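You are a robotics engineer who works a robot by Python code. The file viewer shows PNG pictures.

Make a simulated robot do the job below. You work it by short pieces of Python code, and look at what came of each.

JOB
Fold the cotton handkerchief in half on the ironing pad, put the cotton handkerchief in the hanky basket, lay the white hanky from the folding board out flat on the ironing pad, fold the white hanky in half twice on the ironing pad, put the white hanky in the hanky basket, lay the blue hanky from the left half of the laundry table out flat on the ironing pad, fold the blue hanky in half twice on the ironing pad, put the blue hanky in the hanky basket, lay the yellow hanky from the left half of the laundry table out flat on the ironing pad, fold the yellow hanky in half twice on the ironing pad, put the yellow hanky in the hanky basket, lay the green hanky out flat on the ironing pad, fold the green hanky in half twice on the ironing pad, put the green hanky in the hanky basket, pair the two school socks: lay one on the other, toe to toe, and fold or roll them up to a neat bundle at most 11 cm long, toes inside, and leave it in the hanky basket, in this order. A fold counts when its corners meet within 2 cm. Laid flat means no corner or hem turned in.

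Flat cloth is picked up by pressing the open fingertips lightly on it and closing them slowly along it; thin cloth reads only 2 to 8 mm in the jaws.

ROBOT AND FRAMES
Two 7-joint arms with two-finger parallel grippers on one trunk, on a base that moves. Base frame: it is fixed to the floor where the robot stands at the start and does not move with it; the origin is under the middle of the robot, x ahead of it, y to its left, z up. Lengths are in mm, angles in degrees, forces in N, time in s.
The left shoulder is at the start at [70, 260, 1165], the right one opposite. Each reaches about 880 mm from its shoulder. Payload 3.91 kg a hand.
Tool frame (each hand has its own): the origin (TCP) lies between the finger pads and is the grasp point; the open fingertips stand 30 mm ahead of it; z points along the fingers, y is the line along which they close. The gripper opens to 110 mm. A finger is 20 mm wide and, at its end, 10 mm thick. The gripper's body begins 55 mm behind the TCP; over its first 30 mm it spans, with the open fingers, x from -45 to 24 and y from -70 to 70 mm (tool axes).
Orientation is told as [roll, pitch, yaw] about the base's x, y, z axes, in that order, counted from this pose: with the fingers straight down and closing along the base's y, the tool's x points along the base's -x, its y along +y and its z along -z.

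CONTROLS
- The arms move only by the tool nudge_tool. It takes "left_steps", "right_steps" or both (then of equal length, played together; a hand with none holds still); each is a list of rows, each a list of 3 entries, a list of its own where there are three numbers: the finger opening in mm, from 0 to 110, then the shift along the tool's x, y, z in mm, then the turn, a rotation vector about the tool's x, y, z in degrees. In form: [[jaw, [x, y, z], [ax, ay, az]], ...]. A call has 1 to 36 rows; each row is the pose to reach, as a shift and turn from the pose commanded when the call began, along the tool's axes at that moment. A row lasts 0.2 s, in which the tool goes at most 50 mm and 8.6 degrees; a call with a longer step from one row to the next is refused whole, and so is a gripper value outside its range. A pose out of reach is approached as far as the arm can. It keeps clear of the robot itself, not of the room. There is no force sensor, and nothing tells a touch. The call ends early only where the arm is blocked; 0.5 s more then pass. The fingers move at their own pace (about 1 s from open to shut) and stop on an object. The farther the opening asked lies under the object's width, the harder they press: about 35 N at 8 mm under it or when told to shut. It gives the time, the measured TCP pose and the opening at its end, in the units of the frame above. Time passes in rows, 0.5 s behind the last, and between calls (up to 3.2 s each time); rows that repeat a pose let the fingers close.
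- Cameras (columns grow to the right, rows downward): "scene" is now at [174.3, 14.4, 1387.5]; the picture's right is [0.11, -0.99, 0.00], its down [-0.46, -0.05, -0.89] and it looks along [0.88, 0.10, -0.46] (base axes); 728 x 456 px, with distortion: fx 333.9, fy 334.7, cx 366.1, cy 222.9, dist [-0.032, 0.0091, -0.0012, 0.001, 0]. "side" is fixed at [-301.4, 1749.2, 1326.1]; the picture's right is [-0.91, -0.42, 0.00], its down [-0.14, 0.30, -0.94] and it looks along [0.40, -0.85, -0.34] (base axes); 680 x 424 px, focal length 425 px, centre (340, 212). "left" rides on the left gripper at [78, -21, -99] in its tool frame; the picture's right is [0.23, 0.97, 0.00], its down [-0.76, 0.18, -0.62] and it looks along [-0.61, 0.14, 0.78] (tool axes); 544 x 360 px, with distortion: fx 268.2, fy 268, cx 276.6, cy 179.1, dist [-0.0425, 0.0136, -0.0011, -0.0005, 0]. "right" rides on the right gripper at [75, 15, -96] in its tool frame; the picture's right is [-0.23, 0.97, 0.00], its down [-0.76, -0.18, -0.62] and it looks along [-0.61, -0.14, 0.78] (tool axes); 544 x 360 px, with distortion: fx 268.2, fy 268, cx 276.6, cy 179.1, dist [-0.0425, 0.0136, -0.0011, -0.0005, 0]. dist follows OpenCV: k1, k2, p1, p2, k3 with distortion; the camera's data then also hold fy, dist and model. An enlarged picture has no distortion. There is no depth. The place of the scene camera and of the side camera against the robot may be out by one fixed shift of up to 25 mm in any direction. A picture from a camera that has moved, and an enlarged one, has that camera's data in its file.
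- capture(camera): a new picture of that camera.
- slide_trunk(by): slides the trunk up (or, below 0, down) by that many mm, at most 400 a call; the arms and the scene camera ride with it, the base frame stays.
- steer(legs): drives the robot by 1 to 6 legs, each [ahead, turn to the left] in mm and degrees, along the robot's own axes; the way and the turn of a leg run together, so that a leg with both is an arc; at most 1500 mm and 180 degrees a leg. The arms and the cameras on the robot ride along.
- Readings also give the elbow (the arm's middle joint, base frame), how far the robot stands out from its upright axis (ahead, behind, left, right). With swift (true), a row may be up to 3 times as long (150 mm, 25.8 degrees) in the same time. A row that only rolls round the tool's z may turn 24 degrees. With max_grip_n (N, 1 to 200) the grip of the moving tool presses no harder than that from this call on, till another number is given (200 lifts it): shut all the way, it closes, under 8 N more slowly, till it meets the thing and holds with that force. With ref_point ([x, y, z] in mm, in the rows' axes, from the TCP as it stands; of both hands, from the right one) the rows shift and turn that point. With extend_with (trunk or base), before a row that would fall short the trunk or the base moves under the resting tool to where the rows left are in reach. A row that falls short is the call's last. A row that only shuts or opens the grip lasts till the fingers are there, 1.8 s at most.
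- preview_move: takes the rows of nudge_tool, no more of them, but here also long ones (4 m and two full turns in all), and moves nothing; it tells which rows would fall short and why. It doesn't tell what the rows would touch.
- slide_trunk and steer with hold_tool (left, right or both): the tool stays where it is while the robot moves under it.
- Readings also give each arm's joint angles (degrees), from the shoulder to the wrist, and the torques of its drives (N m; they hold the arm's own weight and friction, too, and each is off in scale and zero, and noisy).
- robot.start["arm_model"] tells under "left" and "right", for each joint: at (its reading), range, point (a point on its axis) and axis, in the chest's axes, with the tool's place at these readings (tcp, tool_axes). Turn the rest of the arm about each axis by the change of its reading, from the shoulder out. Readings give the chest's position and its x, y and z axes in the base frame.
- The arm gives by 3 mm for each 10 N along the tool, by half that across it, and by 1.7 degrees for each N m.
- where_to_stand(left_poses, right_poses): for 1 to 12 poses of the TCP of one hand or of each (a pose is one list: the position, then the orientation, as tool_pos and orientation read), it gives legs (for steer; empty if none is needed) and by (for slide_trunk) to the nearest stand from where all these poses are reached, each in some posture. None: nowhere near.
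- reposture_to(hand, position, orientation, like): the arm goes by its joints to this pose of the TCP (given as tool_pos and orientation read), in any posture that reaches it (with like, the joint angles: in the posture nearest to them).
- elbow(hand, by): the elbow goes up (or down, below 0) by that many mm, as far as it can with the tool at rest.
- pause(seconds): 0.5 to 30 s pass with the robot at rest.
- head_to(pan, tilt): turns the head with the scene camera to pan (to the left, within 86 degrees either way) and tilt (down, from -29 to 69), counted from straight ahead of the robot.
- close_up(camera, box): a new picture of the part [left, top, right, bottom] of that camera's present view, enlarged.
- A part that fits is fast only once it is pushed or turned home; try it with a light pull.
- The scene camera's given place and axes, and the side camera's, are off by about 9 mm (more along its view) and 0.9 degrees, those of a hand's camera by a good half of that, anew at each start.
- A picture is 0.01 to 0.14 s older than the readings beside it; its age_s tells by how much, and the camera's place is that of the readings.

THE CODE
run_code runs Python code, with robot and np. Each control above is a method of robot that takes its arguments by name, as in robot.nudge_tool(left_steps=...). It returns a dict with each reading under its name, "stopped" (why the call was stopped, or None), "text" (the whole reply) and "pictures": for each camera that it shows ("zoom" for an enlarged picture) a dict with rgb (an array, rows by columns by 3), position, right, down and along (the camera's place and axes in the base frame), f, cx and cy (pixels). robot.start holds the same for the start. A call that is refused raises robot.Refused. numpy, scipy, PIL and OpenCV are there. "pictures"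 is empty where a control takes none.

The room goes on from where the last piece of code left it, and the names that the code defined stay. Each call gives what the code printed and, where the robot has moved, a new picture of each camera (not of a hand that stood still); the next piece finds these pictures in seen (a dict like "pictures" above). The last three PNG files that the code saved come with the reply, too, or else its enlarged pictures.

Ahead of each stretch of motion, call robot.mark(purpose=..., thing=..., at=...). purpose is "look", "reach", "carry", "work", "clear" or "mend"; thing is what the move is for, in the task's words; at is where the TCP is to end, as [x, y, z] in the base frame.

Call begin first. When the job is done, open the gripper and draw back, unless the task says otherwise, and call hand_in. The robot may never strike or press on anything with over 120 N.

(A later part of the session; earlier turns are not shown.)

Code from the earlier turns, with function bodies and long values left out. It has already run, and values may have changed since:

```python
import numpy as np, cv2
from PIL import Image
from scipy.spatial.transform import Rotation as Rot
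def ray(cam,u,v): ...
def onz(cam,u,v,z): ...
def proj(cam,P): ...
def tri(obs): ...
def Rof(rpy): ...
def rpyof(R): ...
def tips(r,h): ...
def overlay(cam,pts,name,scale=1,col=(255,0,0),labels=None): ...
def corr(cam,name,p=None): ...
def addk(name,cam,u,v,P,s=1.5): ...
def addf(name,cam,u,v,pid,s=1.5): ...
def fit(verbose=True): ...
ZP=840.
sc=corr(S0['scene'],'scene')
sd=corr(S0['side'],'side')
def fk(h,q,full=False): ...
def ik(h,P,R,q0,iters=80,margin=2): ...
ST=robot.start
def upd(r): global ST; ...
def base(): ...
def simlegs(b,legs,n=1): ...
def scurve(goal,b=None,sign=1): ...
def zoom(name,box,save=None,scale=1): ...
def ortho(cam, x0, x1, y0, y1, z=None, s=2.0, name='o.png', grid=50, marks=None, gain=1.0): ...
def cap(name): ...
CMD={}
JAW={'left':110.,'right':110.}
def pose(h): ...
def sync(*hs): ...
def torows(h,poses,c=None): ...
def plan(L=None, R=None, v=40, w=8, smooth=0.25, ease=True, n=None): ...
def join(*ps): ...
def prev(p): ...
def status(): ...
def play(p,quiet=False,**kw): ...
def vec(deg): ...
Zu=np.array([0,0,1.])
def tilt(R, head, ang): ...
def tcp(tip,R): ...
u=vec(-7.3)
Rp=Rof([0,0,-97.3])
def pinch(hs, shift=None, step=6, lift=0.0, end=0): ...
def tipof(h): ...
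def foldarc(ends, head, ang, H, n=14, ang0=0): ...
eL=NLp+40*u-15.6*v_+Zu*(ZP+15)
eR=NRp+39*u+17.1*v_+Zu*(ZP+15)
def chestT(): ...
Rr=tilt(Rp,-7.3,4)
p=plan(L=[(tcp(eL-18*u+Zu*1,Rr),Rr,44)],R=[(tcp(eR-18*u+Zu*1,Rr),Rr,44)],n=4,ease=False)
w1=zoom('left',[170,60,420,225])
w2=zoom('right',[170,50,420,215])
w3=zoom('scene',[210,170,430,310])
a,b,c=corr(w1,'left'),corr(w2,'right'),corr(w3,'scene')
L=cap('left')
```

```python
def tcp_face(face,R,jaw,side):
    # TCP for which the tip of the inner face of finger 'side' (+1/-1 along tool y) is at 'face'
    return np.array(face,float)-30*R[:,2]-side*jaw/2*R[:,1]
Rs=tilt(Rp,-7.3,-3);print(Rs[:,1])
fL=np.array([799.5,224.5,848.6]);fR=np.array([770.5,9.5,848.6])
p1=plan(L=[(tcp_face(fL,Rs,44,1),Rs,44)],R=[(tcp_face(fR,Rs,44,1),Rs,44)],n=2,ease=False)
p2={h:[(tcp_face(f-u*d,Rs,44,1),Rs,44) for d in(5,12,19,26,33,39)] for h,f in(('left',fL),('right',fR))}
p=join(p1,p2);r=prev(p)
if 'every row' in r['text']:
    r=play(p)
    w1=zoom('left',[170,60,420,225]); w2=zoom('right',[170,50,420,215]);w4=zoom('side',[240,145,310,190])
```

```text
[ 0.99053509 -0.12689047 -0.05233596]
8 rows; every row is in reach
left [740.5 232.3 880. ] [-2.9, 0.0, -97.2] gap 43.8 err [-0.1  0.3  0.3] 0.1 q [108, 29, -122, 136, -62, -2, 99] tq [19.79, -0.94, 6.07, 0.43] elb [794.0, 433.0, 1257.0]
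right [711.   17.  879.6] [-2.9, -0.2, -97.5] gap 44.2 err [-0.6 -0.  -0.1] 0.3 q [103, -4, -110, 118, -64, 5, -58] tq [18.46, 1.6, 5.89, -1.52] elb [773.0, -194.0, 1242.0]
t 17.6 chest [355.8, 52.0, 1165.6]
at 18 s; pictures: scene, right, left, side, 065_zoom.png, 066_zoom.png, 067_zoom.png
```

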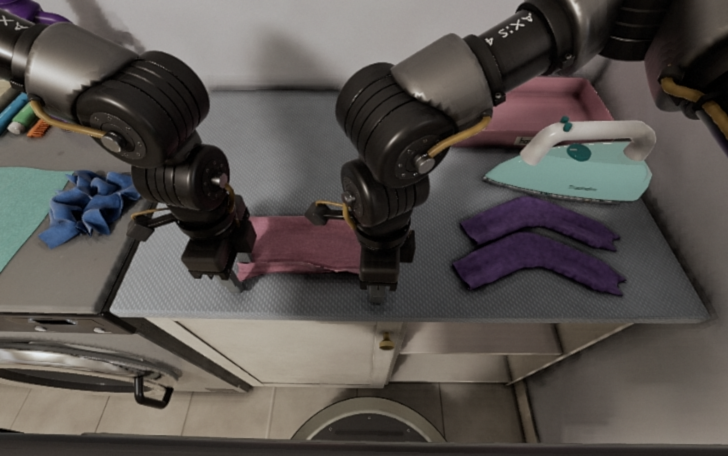

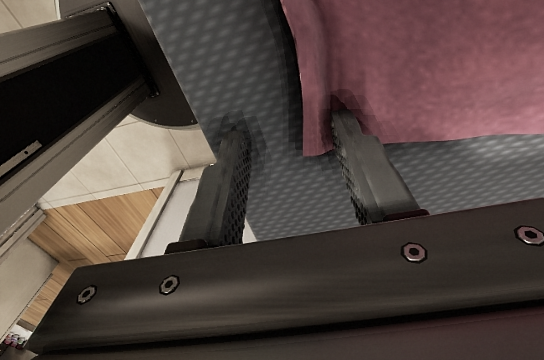

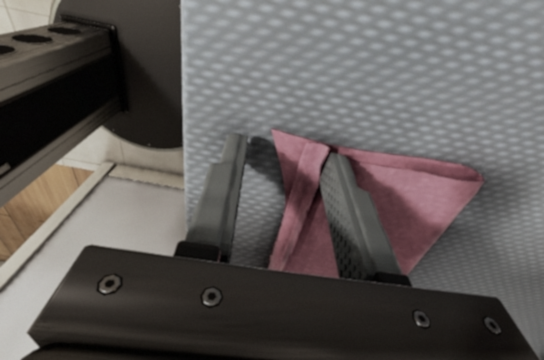

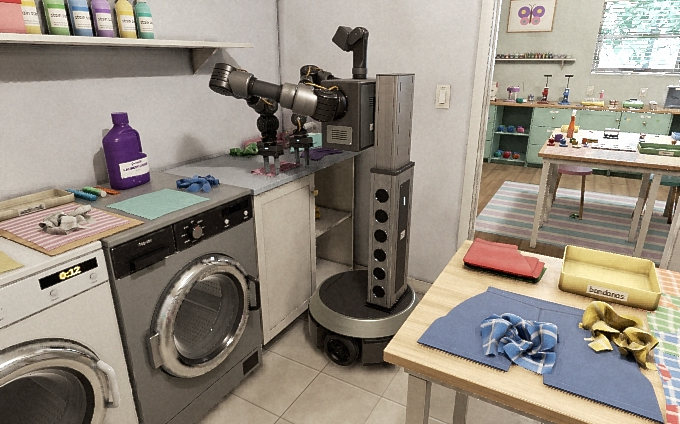

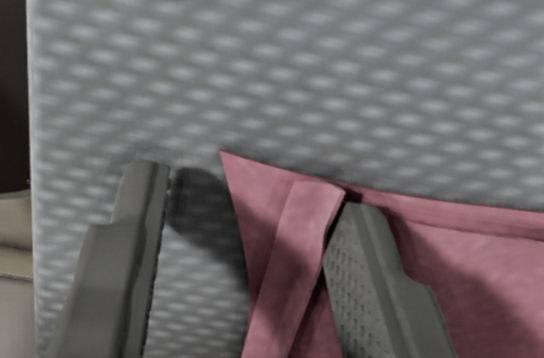

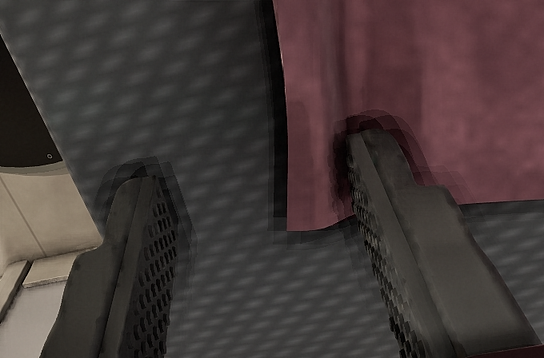

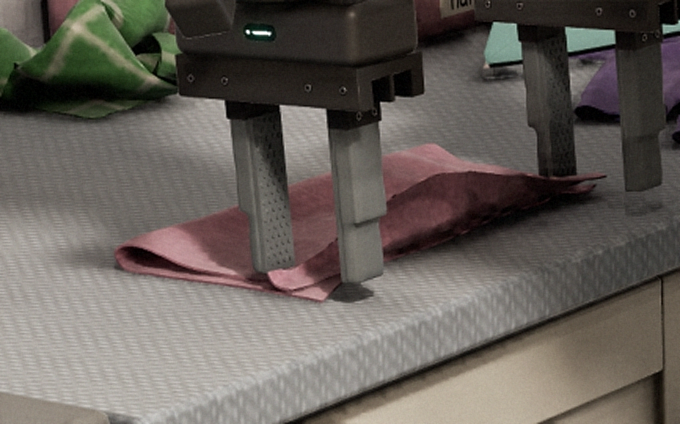

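```python
w3=zoom('scene',[210,190,410,315]);w5=zoom('left',[230,100,400,213])
a=corr(w1,'left');print('NL',onz(a,219,151,841.5),'flap',onz(a,345,190,850),'crease',onz(a,295,181,848))
b=corr(w2,'right');print('FR corner',onz(b,287,231,847))
print(tips(ST,'left')[::2].round(1))
```

```text
NL [729.46791258 244.06332107 841.5       ] flap [761.09971263 242.09124132 850.        ] crease [748.933944   241.79838005 848.        ]
FR corner [713.63598703   1.80236616 847.        ]
[[716.  225.3 851.1]
 [718.5 245.2 851.1]
 [759.4 219.8 848.9]
 [761.9 239.7 848.9]]
at 18 s; pictures: 069_zoom.png, 070_zoom.png
```

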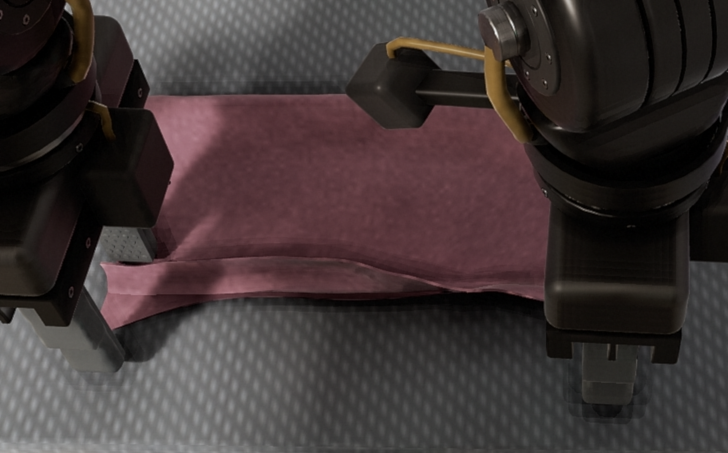

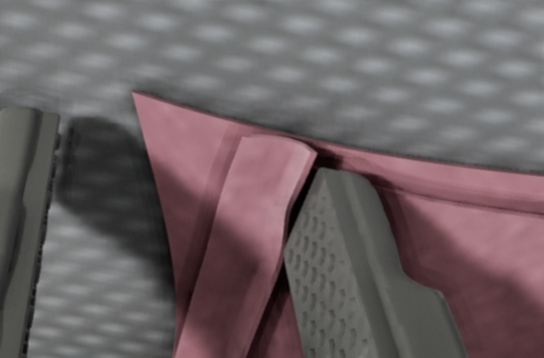

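```python
PL,_=CMD['left'];PR,_=CMD['right']
Rs2=tilt(Rp,-7.3,-7)
f0=fL-u*39;f1=fR-u*39
p={'left':[(tcp_face(f0-u*d+Zu*h,R_,44,1),R_,44) for d,h,R_ in((5,2,Rs),(11,4,Rs),(17,5.5,Rs2),(21,10,Rs2))],
   'right':[(tcp_face(f1+Zu*h,Rs,44,1),Rs,44) for h in(0.5,2,6,12)]}
sv=dict(CMD)
CMD['left']=p['left'][-1][:2];CMD['right']=p['right'][-1][:2]
Rq=tilt(Rp,-7.3,-12)
p2=plan(L=[(CMD['left'][0]+[0,10,50],Rs2,44),([790,340,1010],Rp,44)],R=[(CMD['right'][0]+[0,0,50],Rs,44),([770,-60,1030],Rof([0,0,-125]),44)])
CMD.update(sv);p=join(p,p2)
r=prev(p)
print('shelf',tri([(sc,458,44),(sd,253,44)]),tri([(sc,387,93),(sd,196,76)]))
if 'every row' in r['text']:
    robot.mark(purpose='work',thing='brush the hem of the cotton handkerchief flat',at=[720,235,885])
    r=play({h:p[h][:4] for h in p},quiet=True)
    robot.mark(purpose='clear',thing='cotton handkerchief',at=[790,340,1010])
    r=play({h:p[h][4:] for h in p})
    w3=zoom('scene',[210,190,410,315]);w4=zoom('side',[240,145,310,190])
```

```text
10 rows; every row is in reach
shelf (array([1018.3,  -69.8, 1397.2]), [1.7, 1.7]) (array([1245.7,   97.6, 1258.3]), [5.5, 5.5])
left [ 789.6  340.8 1010.2] [-0.1, -0.1, -97.3] gap 43.8 err [-0.4  0.8  0.2] 0.1 q [132, 48, -124, 131, -72, 19, 76] tq [16.54, -6.58, 7.03, -1.4] elb [685.0, 551.0, 1332.0]
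right [ 769.3  -60.5 1030.4] [0.1, 0.1, -124.8] gap 44.2 err [-0.7 -0.5  0.4] 0.2 q [122, 12, -104, 118, -69, 24, -44] tq [18.94, 0.83, 5.88, -3.54] elb [721.0, -291.0, 1355.0]
t 21.1 chest [356.0, 51.7, 1164.9]
at 21 s; pictures: scene, right, left, side, 074_zoom.png, 075_zoom.png
```

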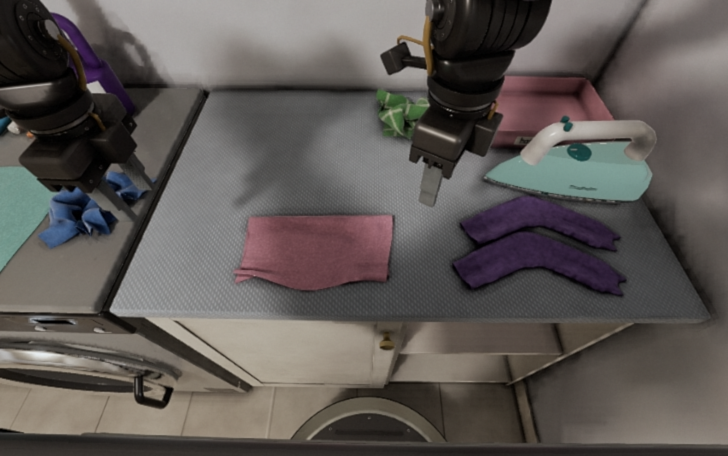

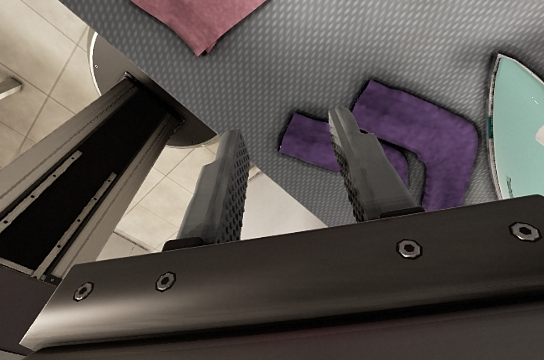

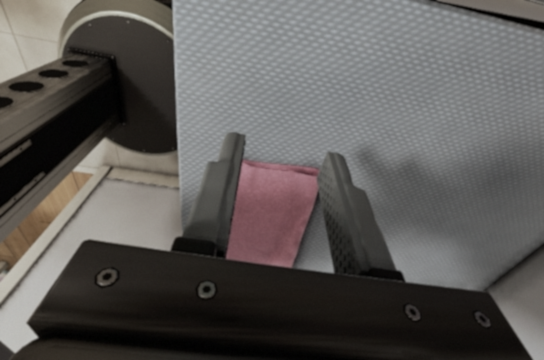

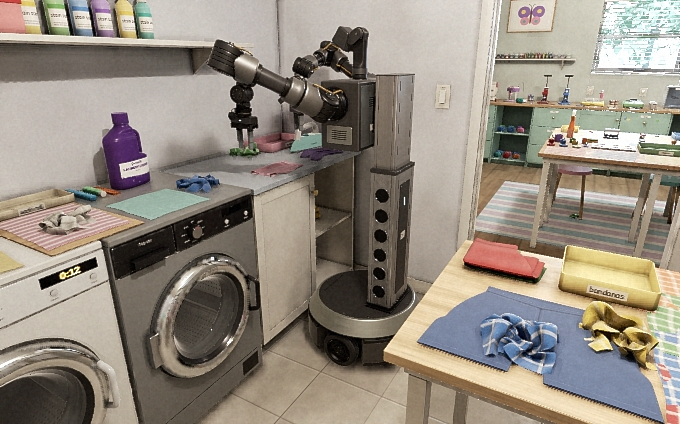

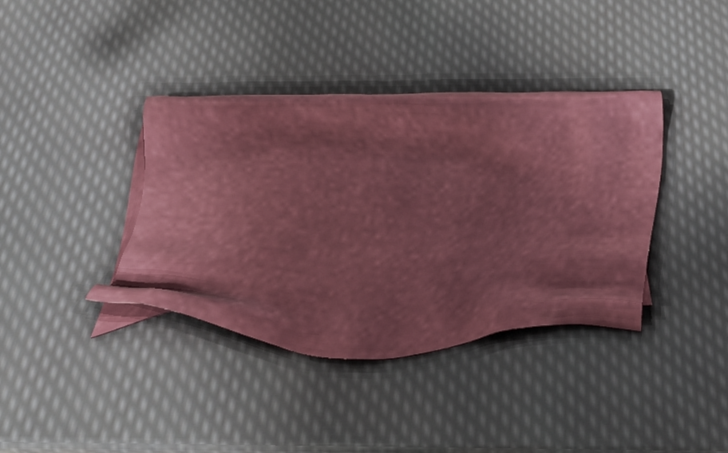

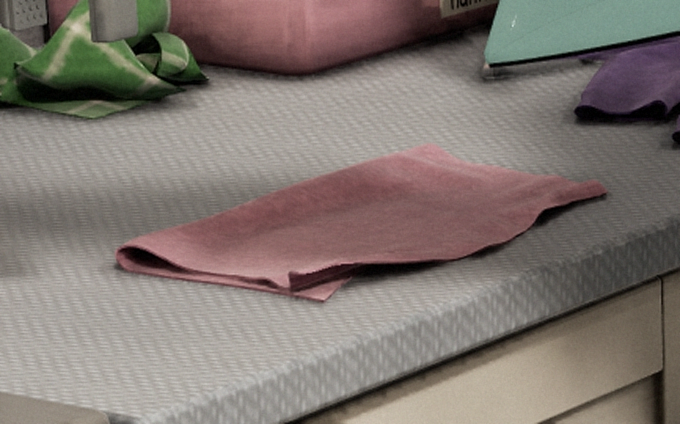

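```python
a,b=corr(w3,'scene'),corr(w4,'side')
TLc=tri([(a,86,300),(b,289,273)]);BLc=tri([(a,90,337),(b,325,302)]);TRc=tri([(a,641,331),(b,606,192)])
print(TLc,BLc,TRc,'BR',onz(a,652,305,841.5))
print('left gap',np.linalg.norm(TLc[0]-BLc[0]),'right gap',np.linalg.norm(TRc[0]-onz(a,652,305,841.5)))
print('crease',tri([(a,146,99),(b,119,252)]),tri([(a,660,93),(b,432,146)]))
w5=zoom('scene',[220,250,290,295]);w6=zoom('side',[255,160,295,185])
```

```text
(array([746. , 245.6, 852. ]), [1.9, 1.9]) (array([730.7, 243.9, 840.8]), [0.8, 0.8]) (array([716.7,   1.9, 841.7]), [0.1, 0.1]) BR [729.02341162  -4.53456819 841.5       ]
left gap 19.037331745809325 right gap 13.903601758042019
crease (array([854.5, 233.1, 848.9]), [0.4, 0.4]) (array([838. , -21.2, 850.5]), [1.7, 1.7])
at 21 s; pictures: 077_zoom.png, 078_zoom.png
```

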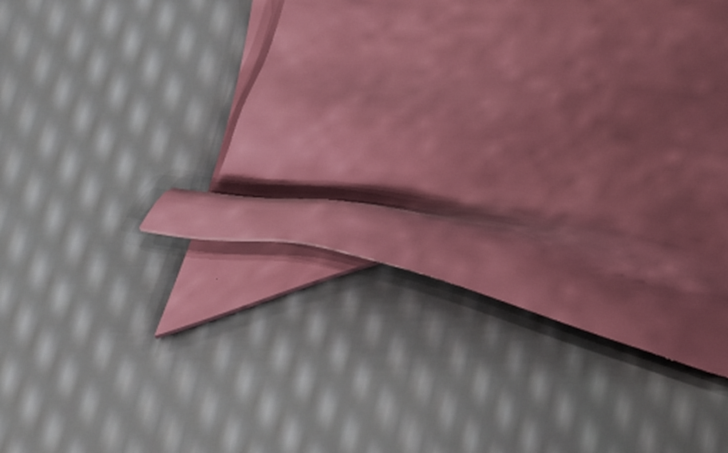

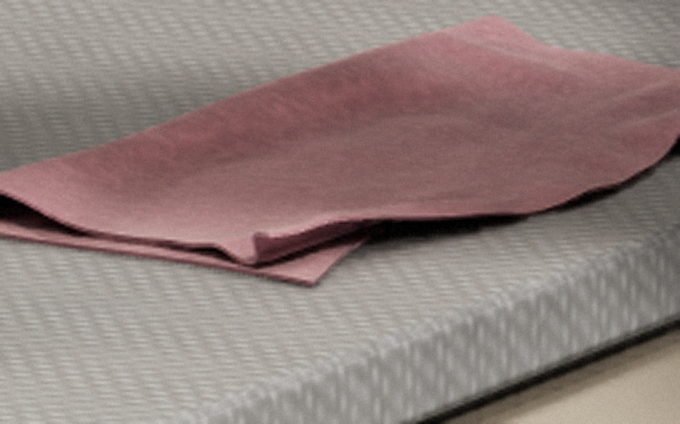

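```python
a,b=corr(w5,'scene'),corr(w6,'side')
print('hooktop',tri([(a,172,190),(b,255,233)]),'corner',tri([(a,140,232),(b,266,238)]),tri([(a,140,232),(b,256,234)]),'bottom',tri([(a,156,337),(b,314,287)]))
print('dip',onz(b,245,263,844),'bump',tri([(a,222,174),(b,218,247)]))
for z in(848,852,856): print(z,[onz(a,*q,z).round(0)[:2] for q in((172,190),(140,232),(300,198),(300,243),(380,210),(380,265))])
o,d=ray(b,245,263);print('dip at y=241',o+d*(241-o[1])/d[1])
o,d=ray(b,256,234);print('top at y=243',o+d*(243-o[1])/d[1])
print(onz(a,380,265,841.5))
```

```text
hooktop (array([750.9, 240.7, 852.2]), [0.2, 0.2]) corner (array([744.1, 244.8, 852.3]), [0.2, 0.2]) (array([745.4, 245.5, 852.6]), [1.7, 1.7]) bottom (array([730.8, 243.8, 840. ]), [0.6, 0.6])
dip [752.77023701 243.39790372 844.        ] bump (array([761.5, 238.2, 844.4]), [3.6, 3.6])
848 [array([753., 242.]), array([746., 246.]), array([750., 222.]), array([742., 221.]), array([747., 209.]), array([738., 208.])]
852 [array([751., 241.]), array([744., 245.]), array([748., 220.]), array([740., 219.]), array([745., 207.]), array([735., 206.])]
856 [array([749., 239.]), array([742., 243.]), array([746., 219.]), array([738., 218.]), array([743., 206.]), array([733., 205.])]
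dip at y=241 [754.43613466 241.         843.23752674]
top at y=243 [748.83387575 243.         852.59726178]
[740.87850065 209.59257838 841.5       ]
at 21 s; pictures: none, as the robot has not moved
```

```python
robot.mark(purpose='mend',thing='press the corner of the cotton handkerchief flat',at=[746,233,874])
T=lambda x,y,z:np.array([x,y,z+30.])
p=plan(L=[(T(768,232,900),Rp,0),(T(759,231,857),Rp,0)])
sv=dict(CMD);
p['left']+=[(T(*q),Rp,0) for q in((755,231.5,852),(750,232,847.5),(747,232.5,843),(747,232.5,842),(747,232.5,842),(747,232.5,842))]
r=play(p)
w1=zoom('left',[200,80,400,215])
```

```text
left [746.4 232.5 872.6] [0.2, 0.1, -97.3] gap 0.0 err [-0.6  0.   0.6] 0.2 q [107, 28, -123, 136, -62, -6, 100] tq [18.71, -0.83, 5.43, 1.11] elb [796.0, 431.0, 1251.0]
right [ 769.5  -60.  1030.2] [0.1, 0.1, -124.9] gap 44.2 err [-0.5  0.   0.2] 0.2 q [121, 12, -104, 118, -69, 24, -44] tq [18.4, 1.59, 5.77, -3.89] elb [721.0, -291.0, 1355.0]
t 23.7 chest [355.7, 51.7, 1164.9]
at 24 s; pictures: scene, left, side, 080_zoom.png
```

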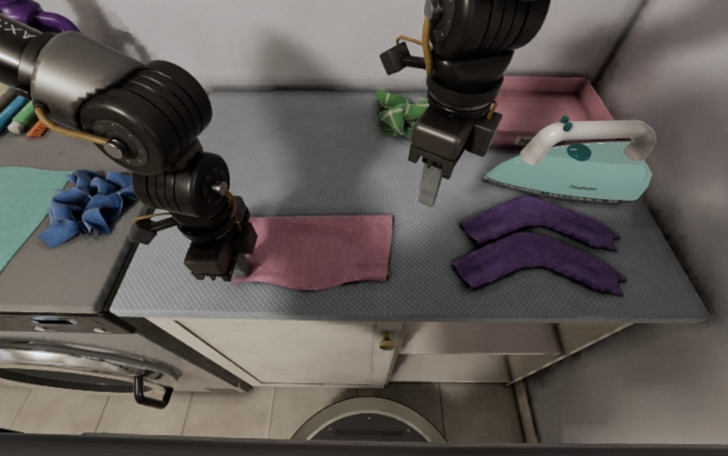

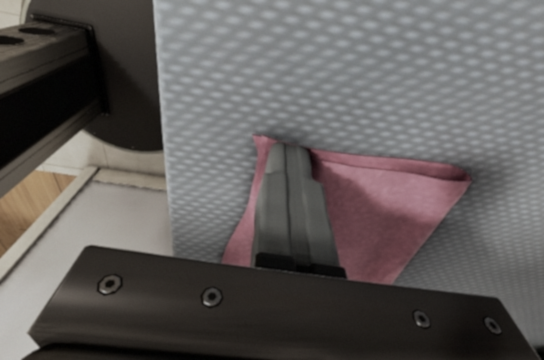

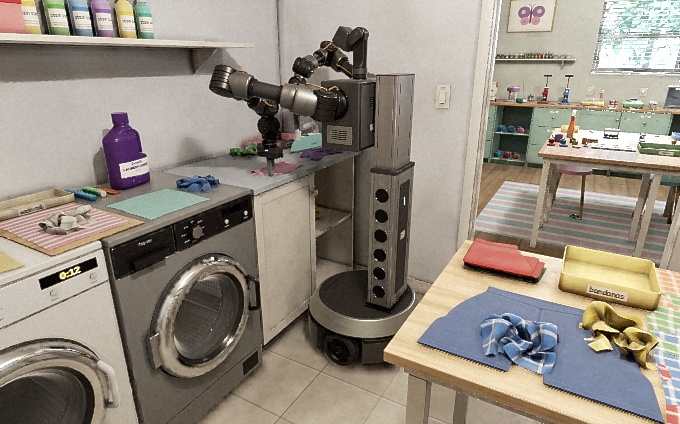

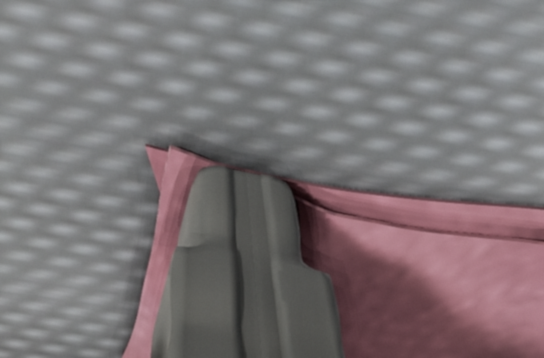

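```python
p={'left':[(T(747,232.5,z),Rp,0) for z in(839,838,838,838,845,860)]}
r=play(p,quiet=True) if False else None
sv=dict(CMD);CMD['left']=p['left'][-1][:2]
p2=plan(L=[(T(755,250,920),Rp,10),(T(790,330,990),Rp,44)]);CMD.update(sv)
robot.mark(purpose='clear',thing='cotton handkerchief',at=[790,330,1020])
r=play(join(p,p2))
w5=zoom('scene',[220,250,290,295]);w6=zoom('side',[255,160,295,185]);w3=zoom('scene',[210,190,410,315])
```

```text
left [ 789.6  330.5 1020.4] [-0.1, 0.1, -97.3] gap 44.3 err [-0.4  0.5  0.4] 0.1 q [133, 47, -123, 132, -72, 21, 78] tq [16.8, -5.42, 6.88, -1.47] elb [687.0, 542.0, 1341.0]
right [ 769.7  -59.8 1030.1] [0.1, 0.0, -124.9] gap 44.2 err [-0.3  0.2  0.1] 0.1 q [121, 12, -104, 118, -69, 24, -44] tq [18.85, 1.0, 5.96, -3.44] elb [721.0, -291.0, 1355.0]
t 26.6 chest [356.0, 52.0, 1164.7]
at 27 s; pictures: scene, left, side, 083_zoom.png, 084_zoom.png, 085_zoom.png
```

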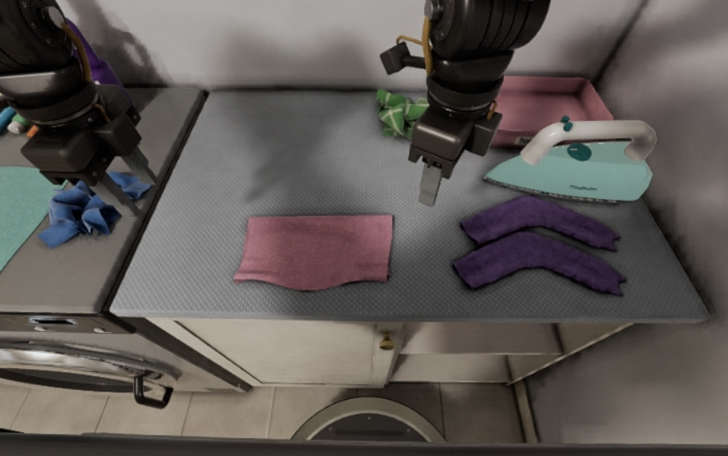

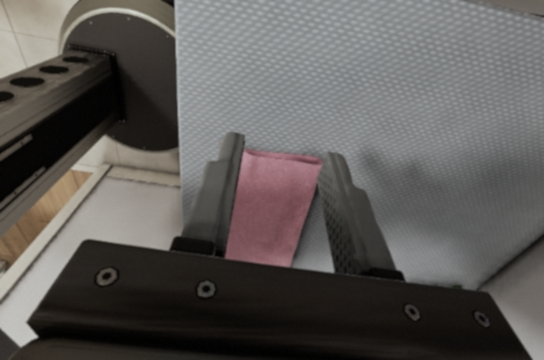

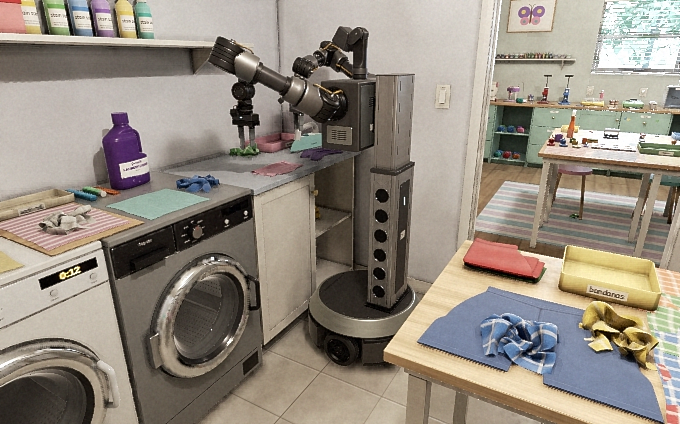

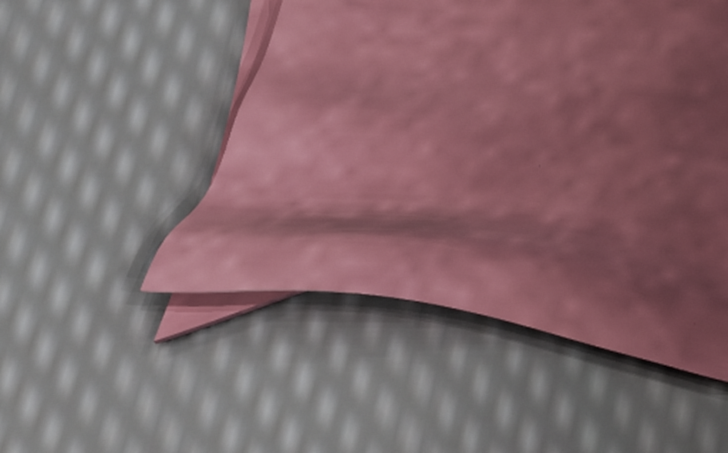

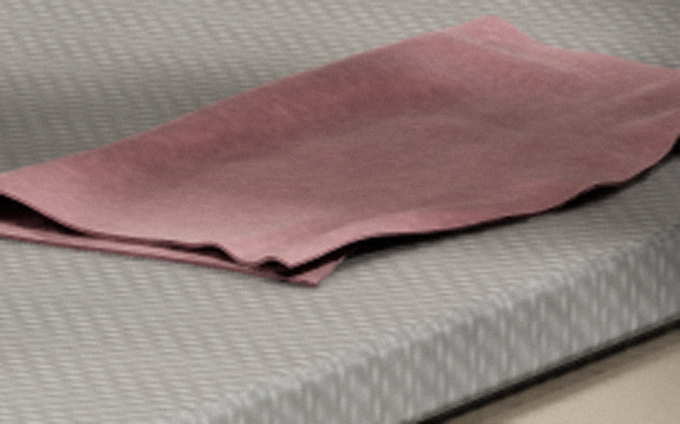

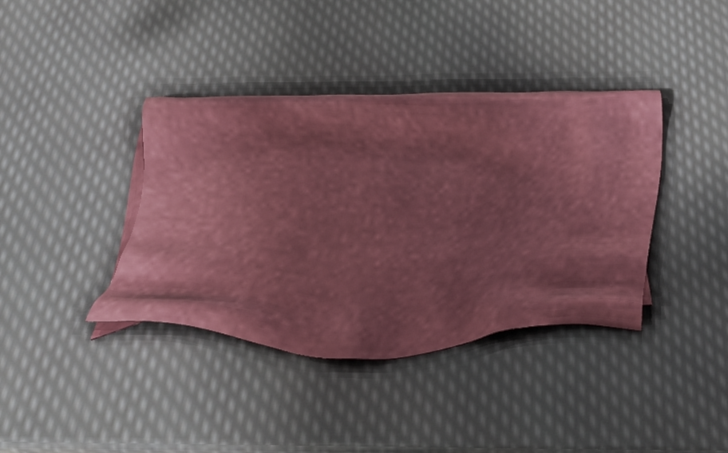

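```python
def simpath(h,poses,b,zc=1165,q0=None,verbose=True):
    A=Rot.from_euler('z',b[2],degrees=True).as_matrix();c=np.array([b[0],b[1],zc])
    q=np.array(ST[h+'_joint angles']) if q0 is None else np.array(q0);out=[]
    for P,R,*_ in poses:
        q,e=ik(h,A.T@(np.array(P)-c),A.T@R,q)
        el=c+A@fk(h,q,True)[2][3];out.append(e)
        if verbose: print(np.round(P),'err',round(e,1),q.round(0),'elbow',el.round(0))
    return out
ub=vec(-4.7);vb=vec(85.3)
Rk=tilt(Rof([0,0,-188.6]),-8.6,6);Rb=tilt(Rof([0,0,-184.7]),-4.7,12)
B0=np.array([1113,-175,0.])  # middle of the basket's left rim
def bask(s,h,du=0): return B0-vb*s+ub*du+Zu*(843+h)
keys=[(tcp([791,24,900],Rk),Rk),(tcp([791,24,842],Rk),Rk),(tcp([820,-20,1060],Rk),Rk),(tcp([920,-140,1098],Rb),Rb),(tcp(bask(15,255),Rb),Rb),(tcp(bask(45,175),Rb),Rb),(tcp(bask(120,105),Rb),Rb),(tcp(bask(250,0),Rb),Rb)]
for hd in(12,18,24):
    print(hd);simpath('right',keys,[356,52,hd])
```

```text
12
[788.  24. 930.] err 0.4 [ 110.   14. -109.  127.  -71.    2.   41.] elbow [ 840. -175. 1281.]
[788.  24. 872.] err 0.0 [ 102.   12. -114.  124.  -70.   -6.   40.] elbow [ 851. -164. 1233.]
[ 817.  -20. 1090.] err 0.0 [ 129.   25. -103.  123.  -77.   26.   28.] elbow [ 780. -256. 1385.]
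[ 914. -139. 1127.] err 0.0 [ 136.   38. -115.  111.  -82.   23.   -6.] elbow [ 746. -348. 1382.]
[1106. -189. 1127.] err 0.1 [ 122.   20. -133.   46.  -79.   35.  -52.] elbow [ 812. -230. 1342.]
[1103. -219. 1047.] err 0.0 [ 117.   30. -126.   58.  -74.   23.  -47.] elbow [ 818. -289. 1303.]
[1097. -294.  977.] err 0.0 [ 112.   40. -128.   62.  -68.   18.  -50.] elbow [ 809. -346. 1263.]
[1086. -424.  872.] err 0.1 [ 101.   48. -132.   51.  -55.   22.  -63.] elbow [ 797. -392. 1194.]
18
[788.  24. 930.] err 0.0 [ 111.   20. -111.  133.  -71.    1.   47.] elbow [ 863. -163. 1284.]
[788.  24. 872.] err 0.1 [ 103.   18. -115.  130.  -71.   -8.   46.] elbow [ 876. -150. 1233.]
[ 817.  -20. 1090.] err 0.0 [ 132.   31. -105.  129.  -77.   27.   33.] elbow [ 801. -257. 1386.]
[ 914. -139. 1127.] err 0.0 [ 143.   45. -121.  117.  -82.   23.   -3.] elbow [ 756. -353. 1383.]
[1106. -189. 1127.] err 0.2 [ 129.   32. -135.   60.  -78.   30.  -46.] elbow [ 819. -260. 1356.]
[1103. -219. 1047.] err 0.0 [ 123.   40. -132.   69.  -72.   21.  -41.] elbow [ 825. -307. 1315.]
[1097. -294.  977.] err 0.3 [ 119.   50. -135.   71.  -66.   16.  -46.] elbow [ 815. -360. 1274.]
[1086. -424.  872.] err 0.0 [ 108.   58. -140.   60.  -52.   19.  -60.] elbow [ 801. -404. 1208.]
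24
[788.  24. 930.] err 0.3 [ 112.   26. -113.  140.  -72.   -0.   53.] elbow [ 886. -148. 1286.]
[788.  24. 872.] err 0.1 [ 103.   24. -117.  137.  -71.  -10.   51.] elbow [ 898. -133. 1233.]
[ 817.  -20. 1090.] err 0.1 [ 135.   38. -107.  136.  -77.   29.   38.] elbow [ 820. -256. 1384.]
[ 914. -139. 1127.] err 0.0 [ 153.   51. -131.  123.  -82.   24.   -1.] elbow [ 763. -357. 1384.]
[1106. -189. 1127.] err 0.0 [ 136.   41. -141.   69.  -77.   28.  -42.] elbow [ 825. -277. 1365.]
[1103. -219. 1047.] err 0.3 [ 132.   49. -141.   77.  -71.   20.  -38.] elbow [ 831. -319. 1323.]
[1097. -294.  977.] err 0.3 [ 129.   58. -145.   78.  -65.   15.  -45.] elbow [ 820. -368. 1280.]
[1086. -424.  872.] err 0.1 [ 116.   69. -145.   65.  -54.   16.  -62.] elbow [ 803. -412. 1209.]
at 27 s; pictures: none, as the robot has not moved
```

```python
robot.mark(purpose='reach',thing='cotton handkerchief',at=[788,24,871])
r=upd(robot.steer(legs=[[0,20]]));r=upd(robot.head_to(pan=-22,tilt=55));sync()
print(base());status()
vk=vec(81.4)
p=plan(R=[(tcp([790,28,905],Rk),Rk,50),(tcp([789,24,856],Rk),Rk,50)])
p['right']+=[(tcp([789,24,z],Rk),Rk,50) for z in(848,843,840.5)]
r=prev(p)
if 'every row' in r['text']: r=play(p)
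```

```text
[356.3         51.9         14.65461921]
left [ 669.5  461.  1020.1] [0.0, 0.0, -77.4] gap 44.3 err [0. 0. 0.] 0.0 q [133, 47, -123, 132, -72, 21, 78] tq [17.34, -5.65, 6.01, -1.46] elb [502.0, 625.0, 1340.0]
right [ 783.6   88.  1030.1] [0.1, 0.0, -105.0] gap 44.2 err [0. 0. 0.] 0.0 q [121, 12, -104, 118, -69, 24, -44] tq [18.91, 1.34, 5.95, -3.4] elb [816.0, -146.0, 1355.0]
t 29.8 chest [356.3, 51.9, 1164.7]
16 rows; every row is in reach
left [ 668.9  461.  1020.3] [0.0, 0.0, -77.4] gap 44.3 err [-0.6  0.   0.2] 0.0 q [132, 47, -123, 132, -72, 21, 78] tq [16.34, -6.49, 6.1, -1.75] elb [502.0, 626.0, 1340.0]
right [785.7  24.7 872.9] [0.2, 6.0, 171.3] gap 50.2 err [-0.2  0.2  2.6] 0.2 q [104, 14, -116, 127, -68, -6, 43] tq [16.68, -0.98, 4.44, -0.72] elb [861.0, -154.0, 1241.0]
t 33.2 chest [355.5, 51.9, 1165.0]
at 33 s; pictures: scene, right, left, side
```

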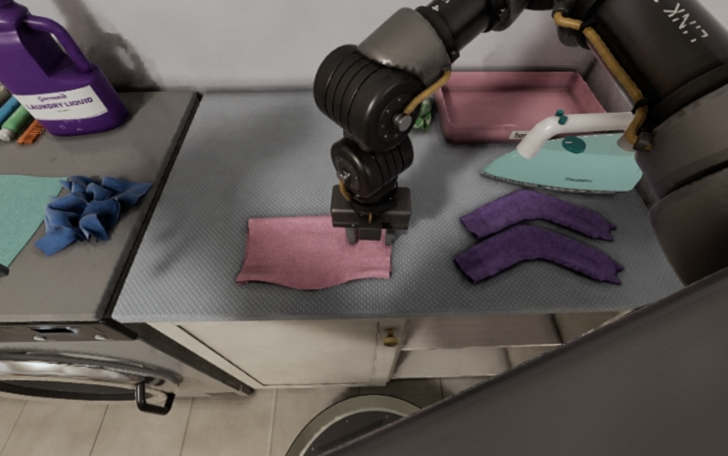

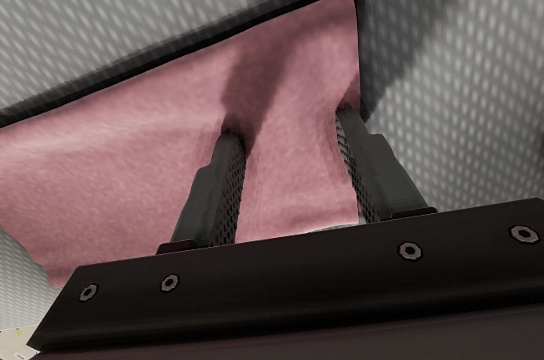

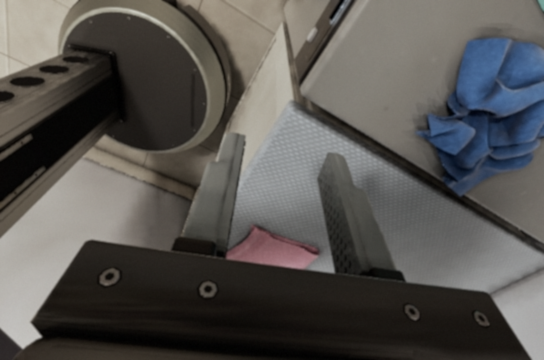

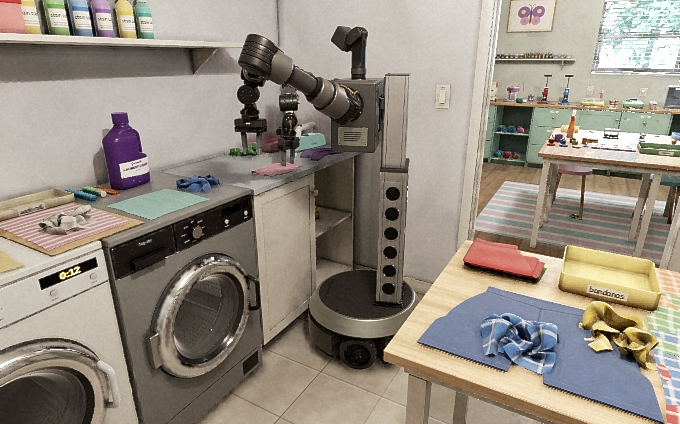

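```python
def pinch(hs,shift=None,step=6,lift=0.0,end=0,gap=8,extra=1):
    n=int(np.ceil((max(JAW[h] for h in hs)-end)/step));p={}
    for h in hs:
        P,R=CMD[h];g0=JAW[h];rows=[]
        nh=max(1,min(n,int((g0-end)//3.5)))
        for i in range(1,n+1):
            j=g0+(end-g0)*min(1,i/nh)
            d=(g0-max(j,gap))/2*(shift[h] if shift and h in shift else 0)
            rows.append((P+d+Zu*lift*i/n,R,j))
        p[h]=rows+[rows[-1]]*extra
    return p
r=play(pinch(['right'],{'right':vk},gap=14,step=7),max_grip_n=10)
w2=zoom('right',[170,20,420,240]);w3=zoom('scene',[290,190,430,300]);w4=zoom('side',[250,145,320,190])
```

```text
left [ 668.7  460.8 1020.4] [0.0, 0.0, -77.4] gap 44.3 err [-0.8 -0.2  0.3] 0.0 q [132, 47, -123, 132, -72, 21, 78] tq [16.72, -6.53, 6.69, -2.31] elb [502.0, 626.0, 1340.0]
right [788.1  42.  872.9] [0.0, 6.1, 171.4] gap 9.7 err [-0.5 -0.3  2.6] 0.1 q [103, 12, -115, 124, -69, -6, 43] tq [17.22, 0.03, 4.49, -1.41] elb [859.0, -140.0, 1239.0]
t 37.0 chest [355.3, 51.7, 1164.8]
at 37 s; pictures: scene, right, side, 093_zoom.png, 094_zoom.png, 095_zoom.png
```

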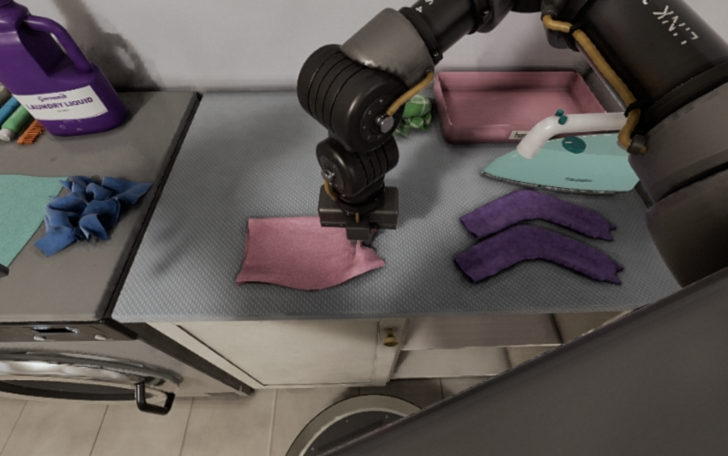

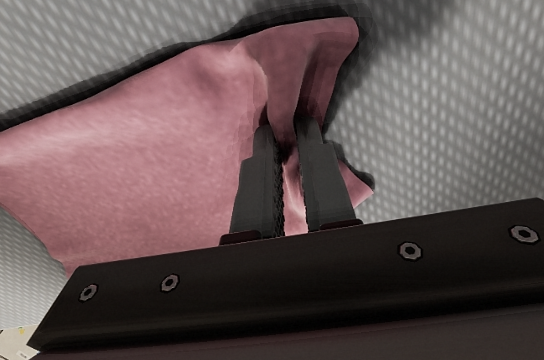

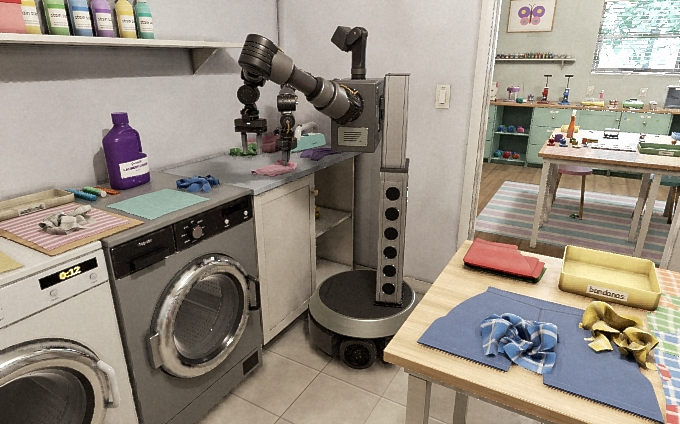

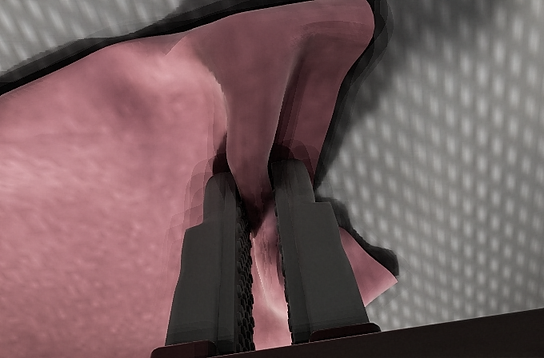

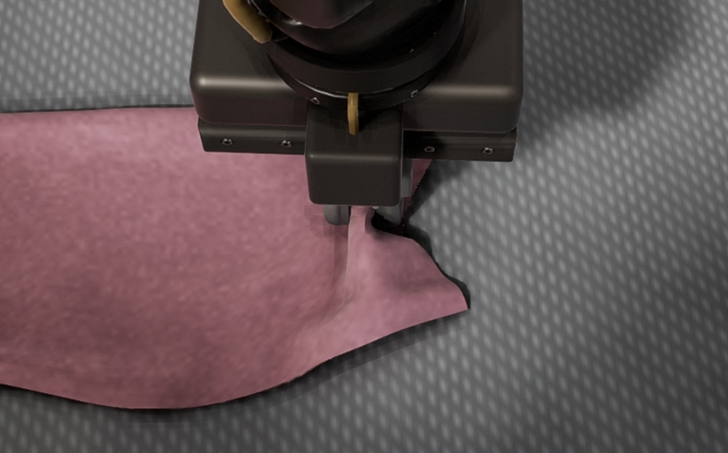

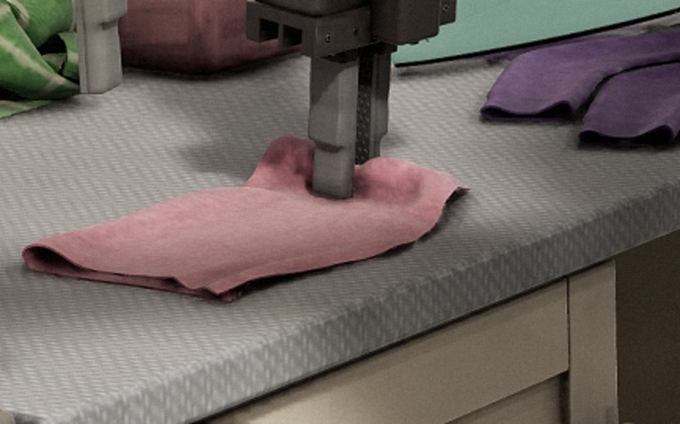

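```python
robot.mark(purpose='carry',thing='cotton handkerchief',at=[1086,-415,873])
Rm=tilt(Rof([0,0,-186]),-6,9)
p=plan(R=[(tcp([795,70,930],Rk),Rk,0),(tcp([815,50,1050],Rk),Rk,0),(tcp([900,-90,1110],Rm),Rm,0)],v=28)
r=play(p)
w3=zoom('scene',[330,60,570,290]);w4=zoom('side',[240,95,350,185])
```

```text
left [ 669.3  461.2 1020.2] [0.0, 0.0, -77.4] gap 44.3 err [-0.2  0.2  0.1] 0.0 q [133, 47, -123, 131, -72, 21, 78] tq [16.36, -5.82, 7.12, -1.75] elb [502.0, 625.0, 1340.0]
right [ 894.7  -89.7 1139.9] [0.0, 8.9, 174.0] gap 8.2 err [-0.6 -0.2  0.3] 0.1 q [144, 32, -124, 113, -72, 31, 4] tq [15.9, -5.4, 5.31, -4.7] elb [738.0, -302.0, 1425.0]
t 40.5 chest [356.0, 52.1, 1164.4]
at 41 s; pictures: scene, right, side, 098_zoom.png, 099_zoom.png
```

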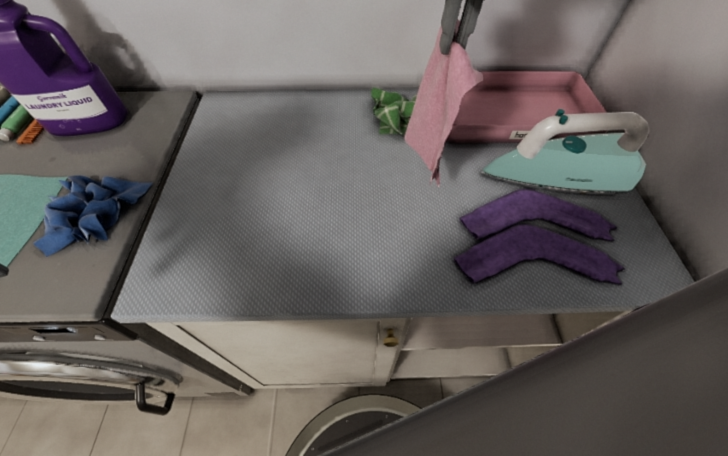

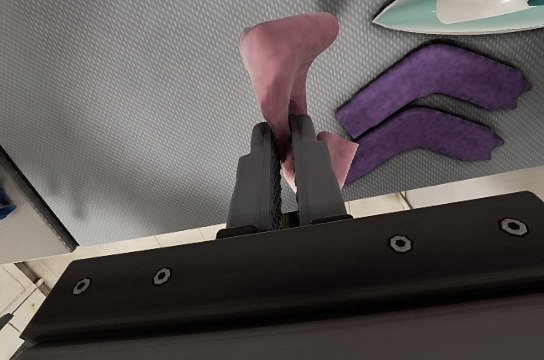

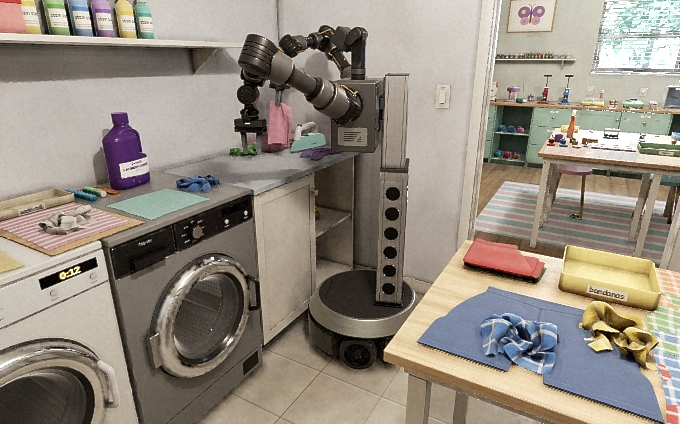

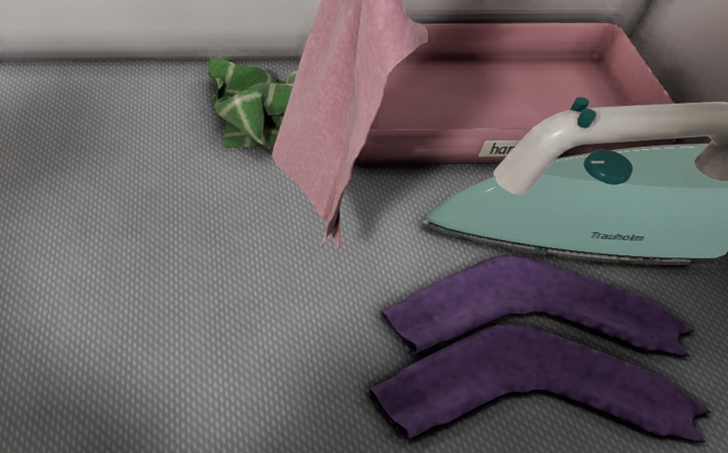

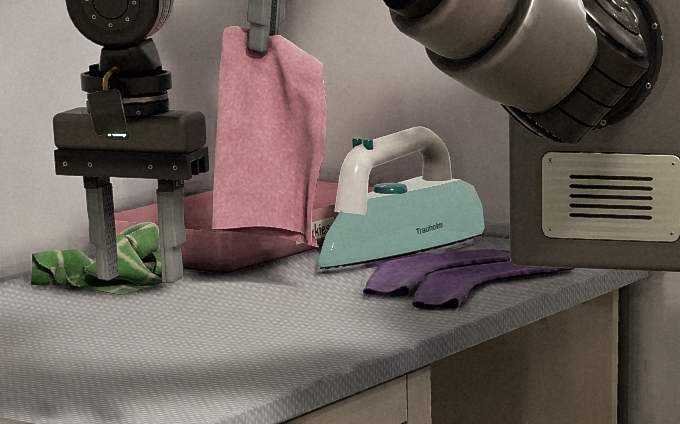

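```python
a,b=corr(w3,'scene'),corr(w4,'side')
print('tip',tipof('right'))
print('crease corner',tri([(a,273,156),(b,213,225)]),'open',tri([(a,331,246),(b,313,246)]),'tail',tri([(a,427,35),(b,322,68)]))
for n,q in dict(FL=(395,24),FR=(612,25),Rr=(670,100),N1=(375,130),N2=(520,128)).items(): print(n,onz(a,*q,893).round(0))
print('floor far',onz(a,420,58,843),onz(a,598,58,843))
```

```text
tip [ 900.  -90. 1110.]
crease corner (array([953.9, -56.5, 923.3]), [1.7, 1.7]) open (array([852. , -92.5, 903.7]), [1.0, 1.0]) tail (array([ 852.3, -121.7, 1094.1]), [4.9, 4.9])
FL [1206. -256.  893.]
FR [1177. -519.  893.]
Rr [1031. -512.  893.]
N1 [1015. -179.  893.]
N2 [1002. -330.  893.]
floor far [1208.02155148 -302.57948876  843.        ] [1184.95486446 -531.55793836  843.        ]
at 41 s; pictures: none, as the robot has not moved
```

```python
Rt=tilt(Rof([0,0,-199]),-4.7,12);Rt2=tilt(Rof([0,0,-191]),-4.7,12)
p1=plan(R=[(tcp([985,-165,1122],Rb),Rb,0),(tcp(bask(42,275,-4),Rt),Rt,0),(tcp(bask(48,222,-4),Rt),Rt,0)],v=30)
sv=dict(CMD);CMD['right']=p1['right'][-1][:2]
p2=plan(R=[(tcp(bask(64,180,-2),Rt),Rt,0),(tcp(bask(130,108),Rt2),Rt2,0),(tcp(bask(200,36),Rb),Rb,0),(tcp(bask(226,6),Rb),Rb,0)],v=22);CMD.update(sv)
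p=join(p1,p2);r=prev(p)
if 'every row' in r['text']:
    r=play(p)
    w3=zoom('scene',[410,40,640,180]);w4=zoom('side',[235,115,325,170])
```

```text
26 rows; every row is in reach
left [ 669.4  460.9 1020.2] [0.0, 0.0, -77.4] gap 44.3 err [-0.1 -0.1  0.1] 0.0 q [133, 47, -123, 131, -72, 21, 78] tq [16.2, -6.23, 6.34, -2.01] elb [502.0, 625.0, 1340.0]
right [1088.1 -399.8  878. ] [0.0, 12.2, 175.3] gap 7.1 err [-0.2 -0.1 -0.3] 0.2 q [100, 54, -123, 56, -61, 13, -64] tq [19.46, -3.21, 5.25, -2.8] elb [799.0, -400.0, 1192.0]
t 47.0 chest [356.1, 51.7, 1164.2]
at 47 s; pictures: scene, right, side, 103_zoom.png, 104_zoom.png
```

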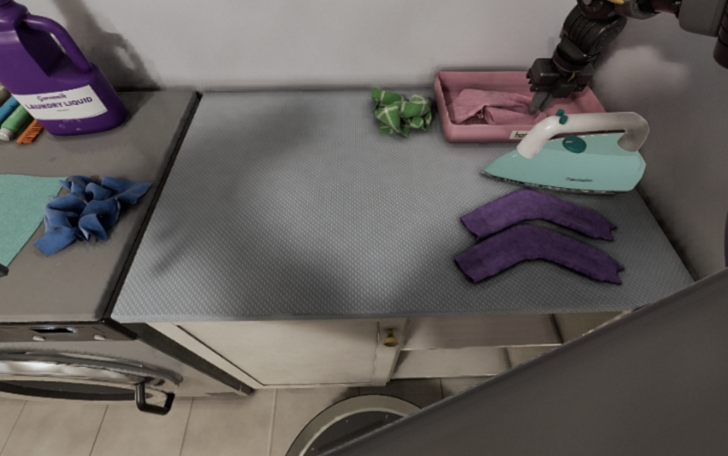

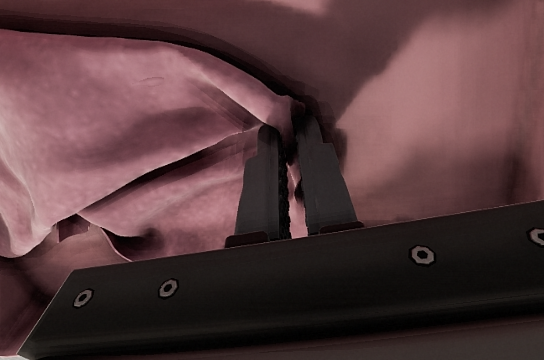

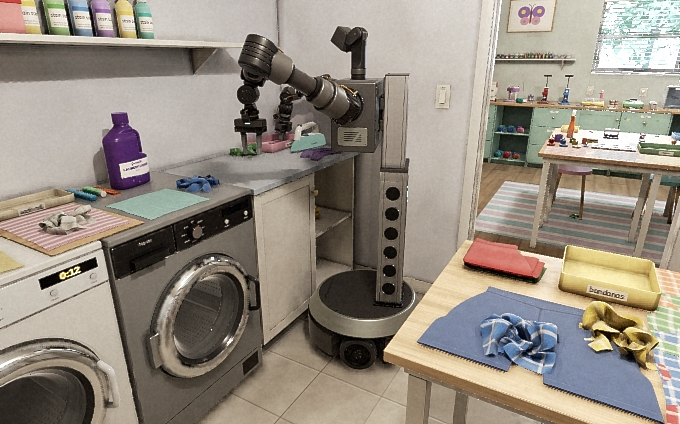

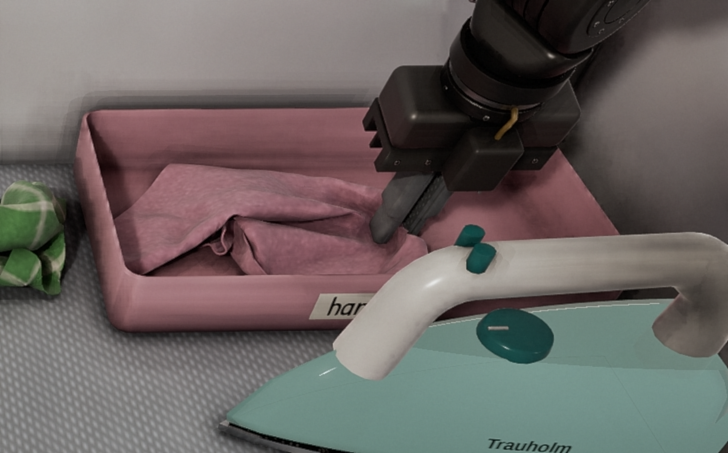

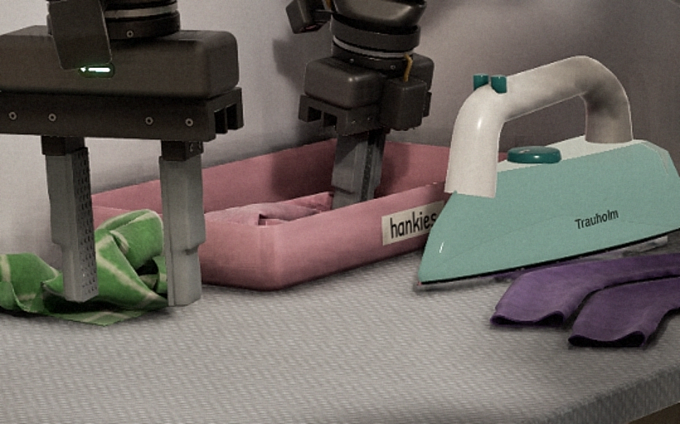

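```python
w3=zoom('scene',[435,70,565,150],'a.png',1.5);w2=cap('right')
im=np.clip((w2['rgb']/255.)**0.7*255,0,255).astype(np.uint8);Image.fromarray(cv2.resize(im,None,fx=2,fy=2,interpolation=cv2.INTER_CUBIC)).save('b.png')
ortho(corr(w3,'scene'),1000,1220,-480,-160,z=848,s=3,name='c.png',gain=1.3)
```

```text
at 47 s; pictures: a.png, b.png, c.png
```

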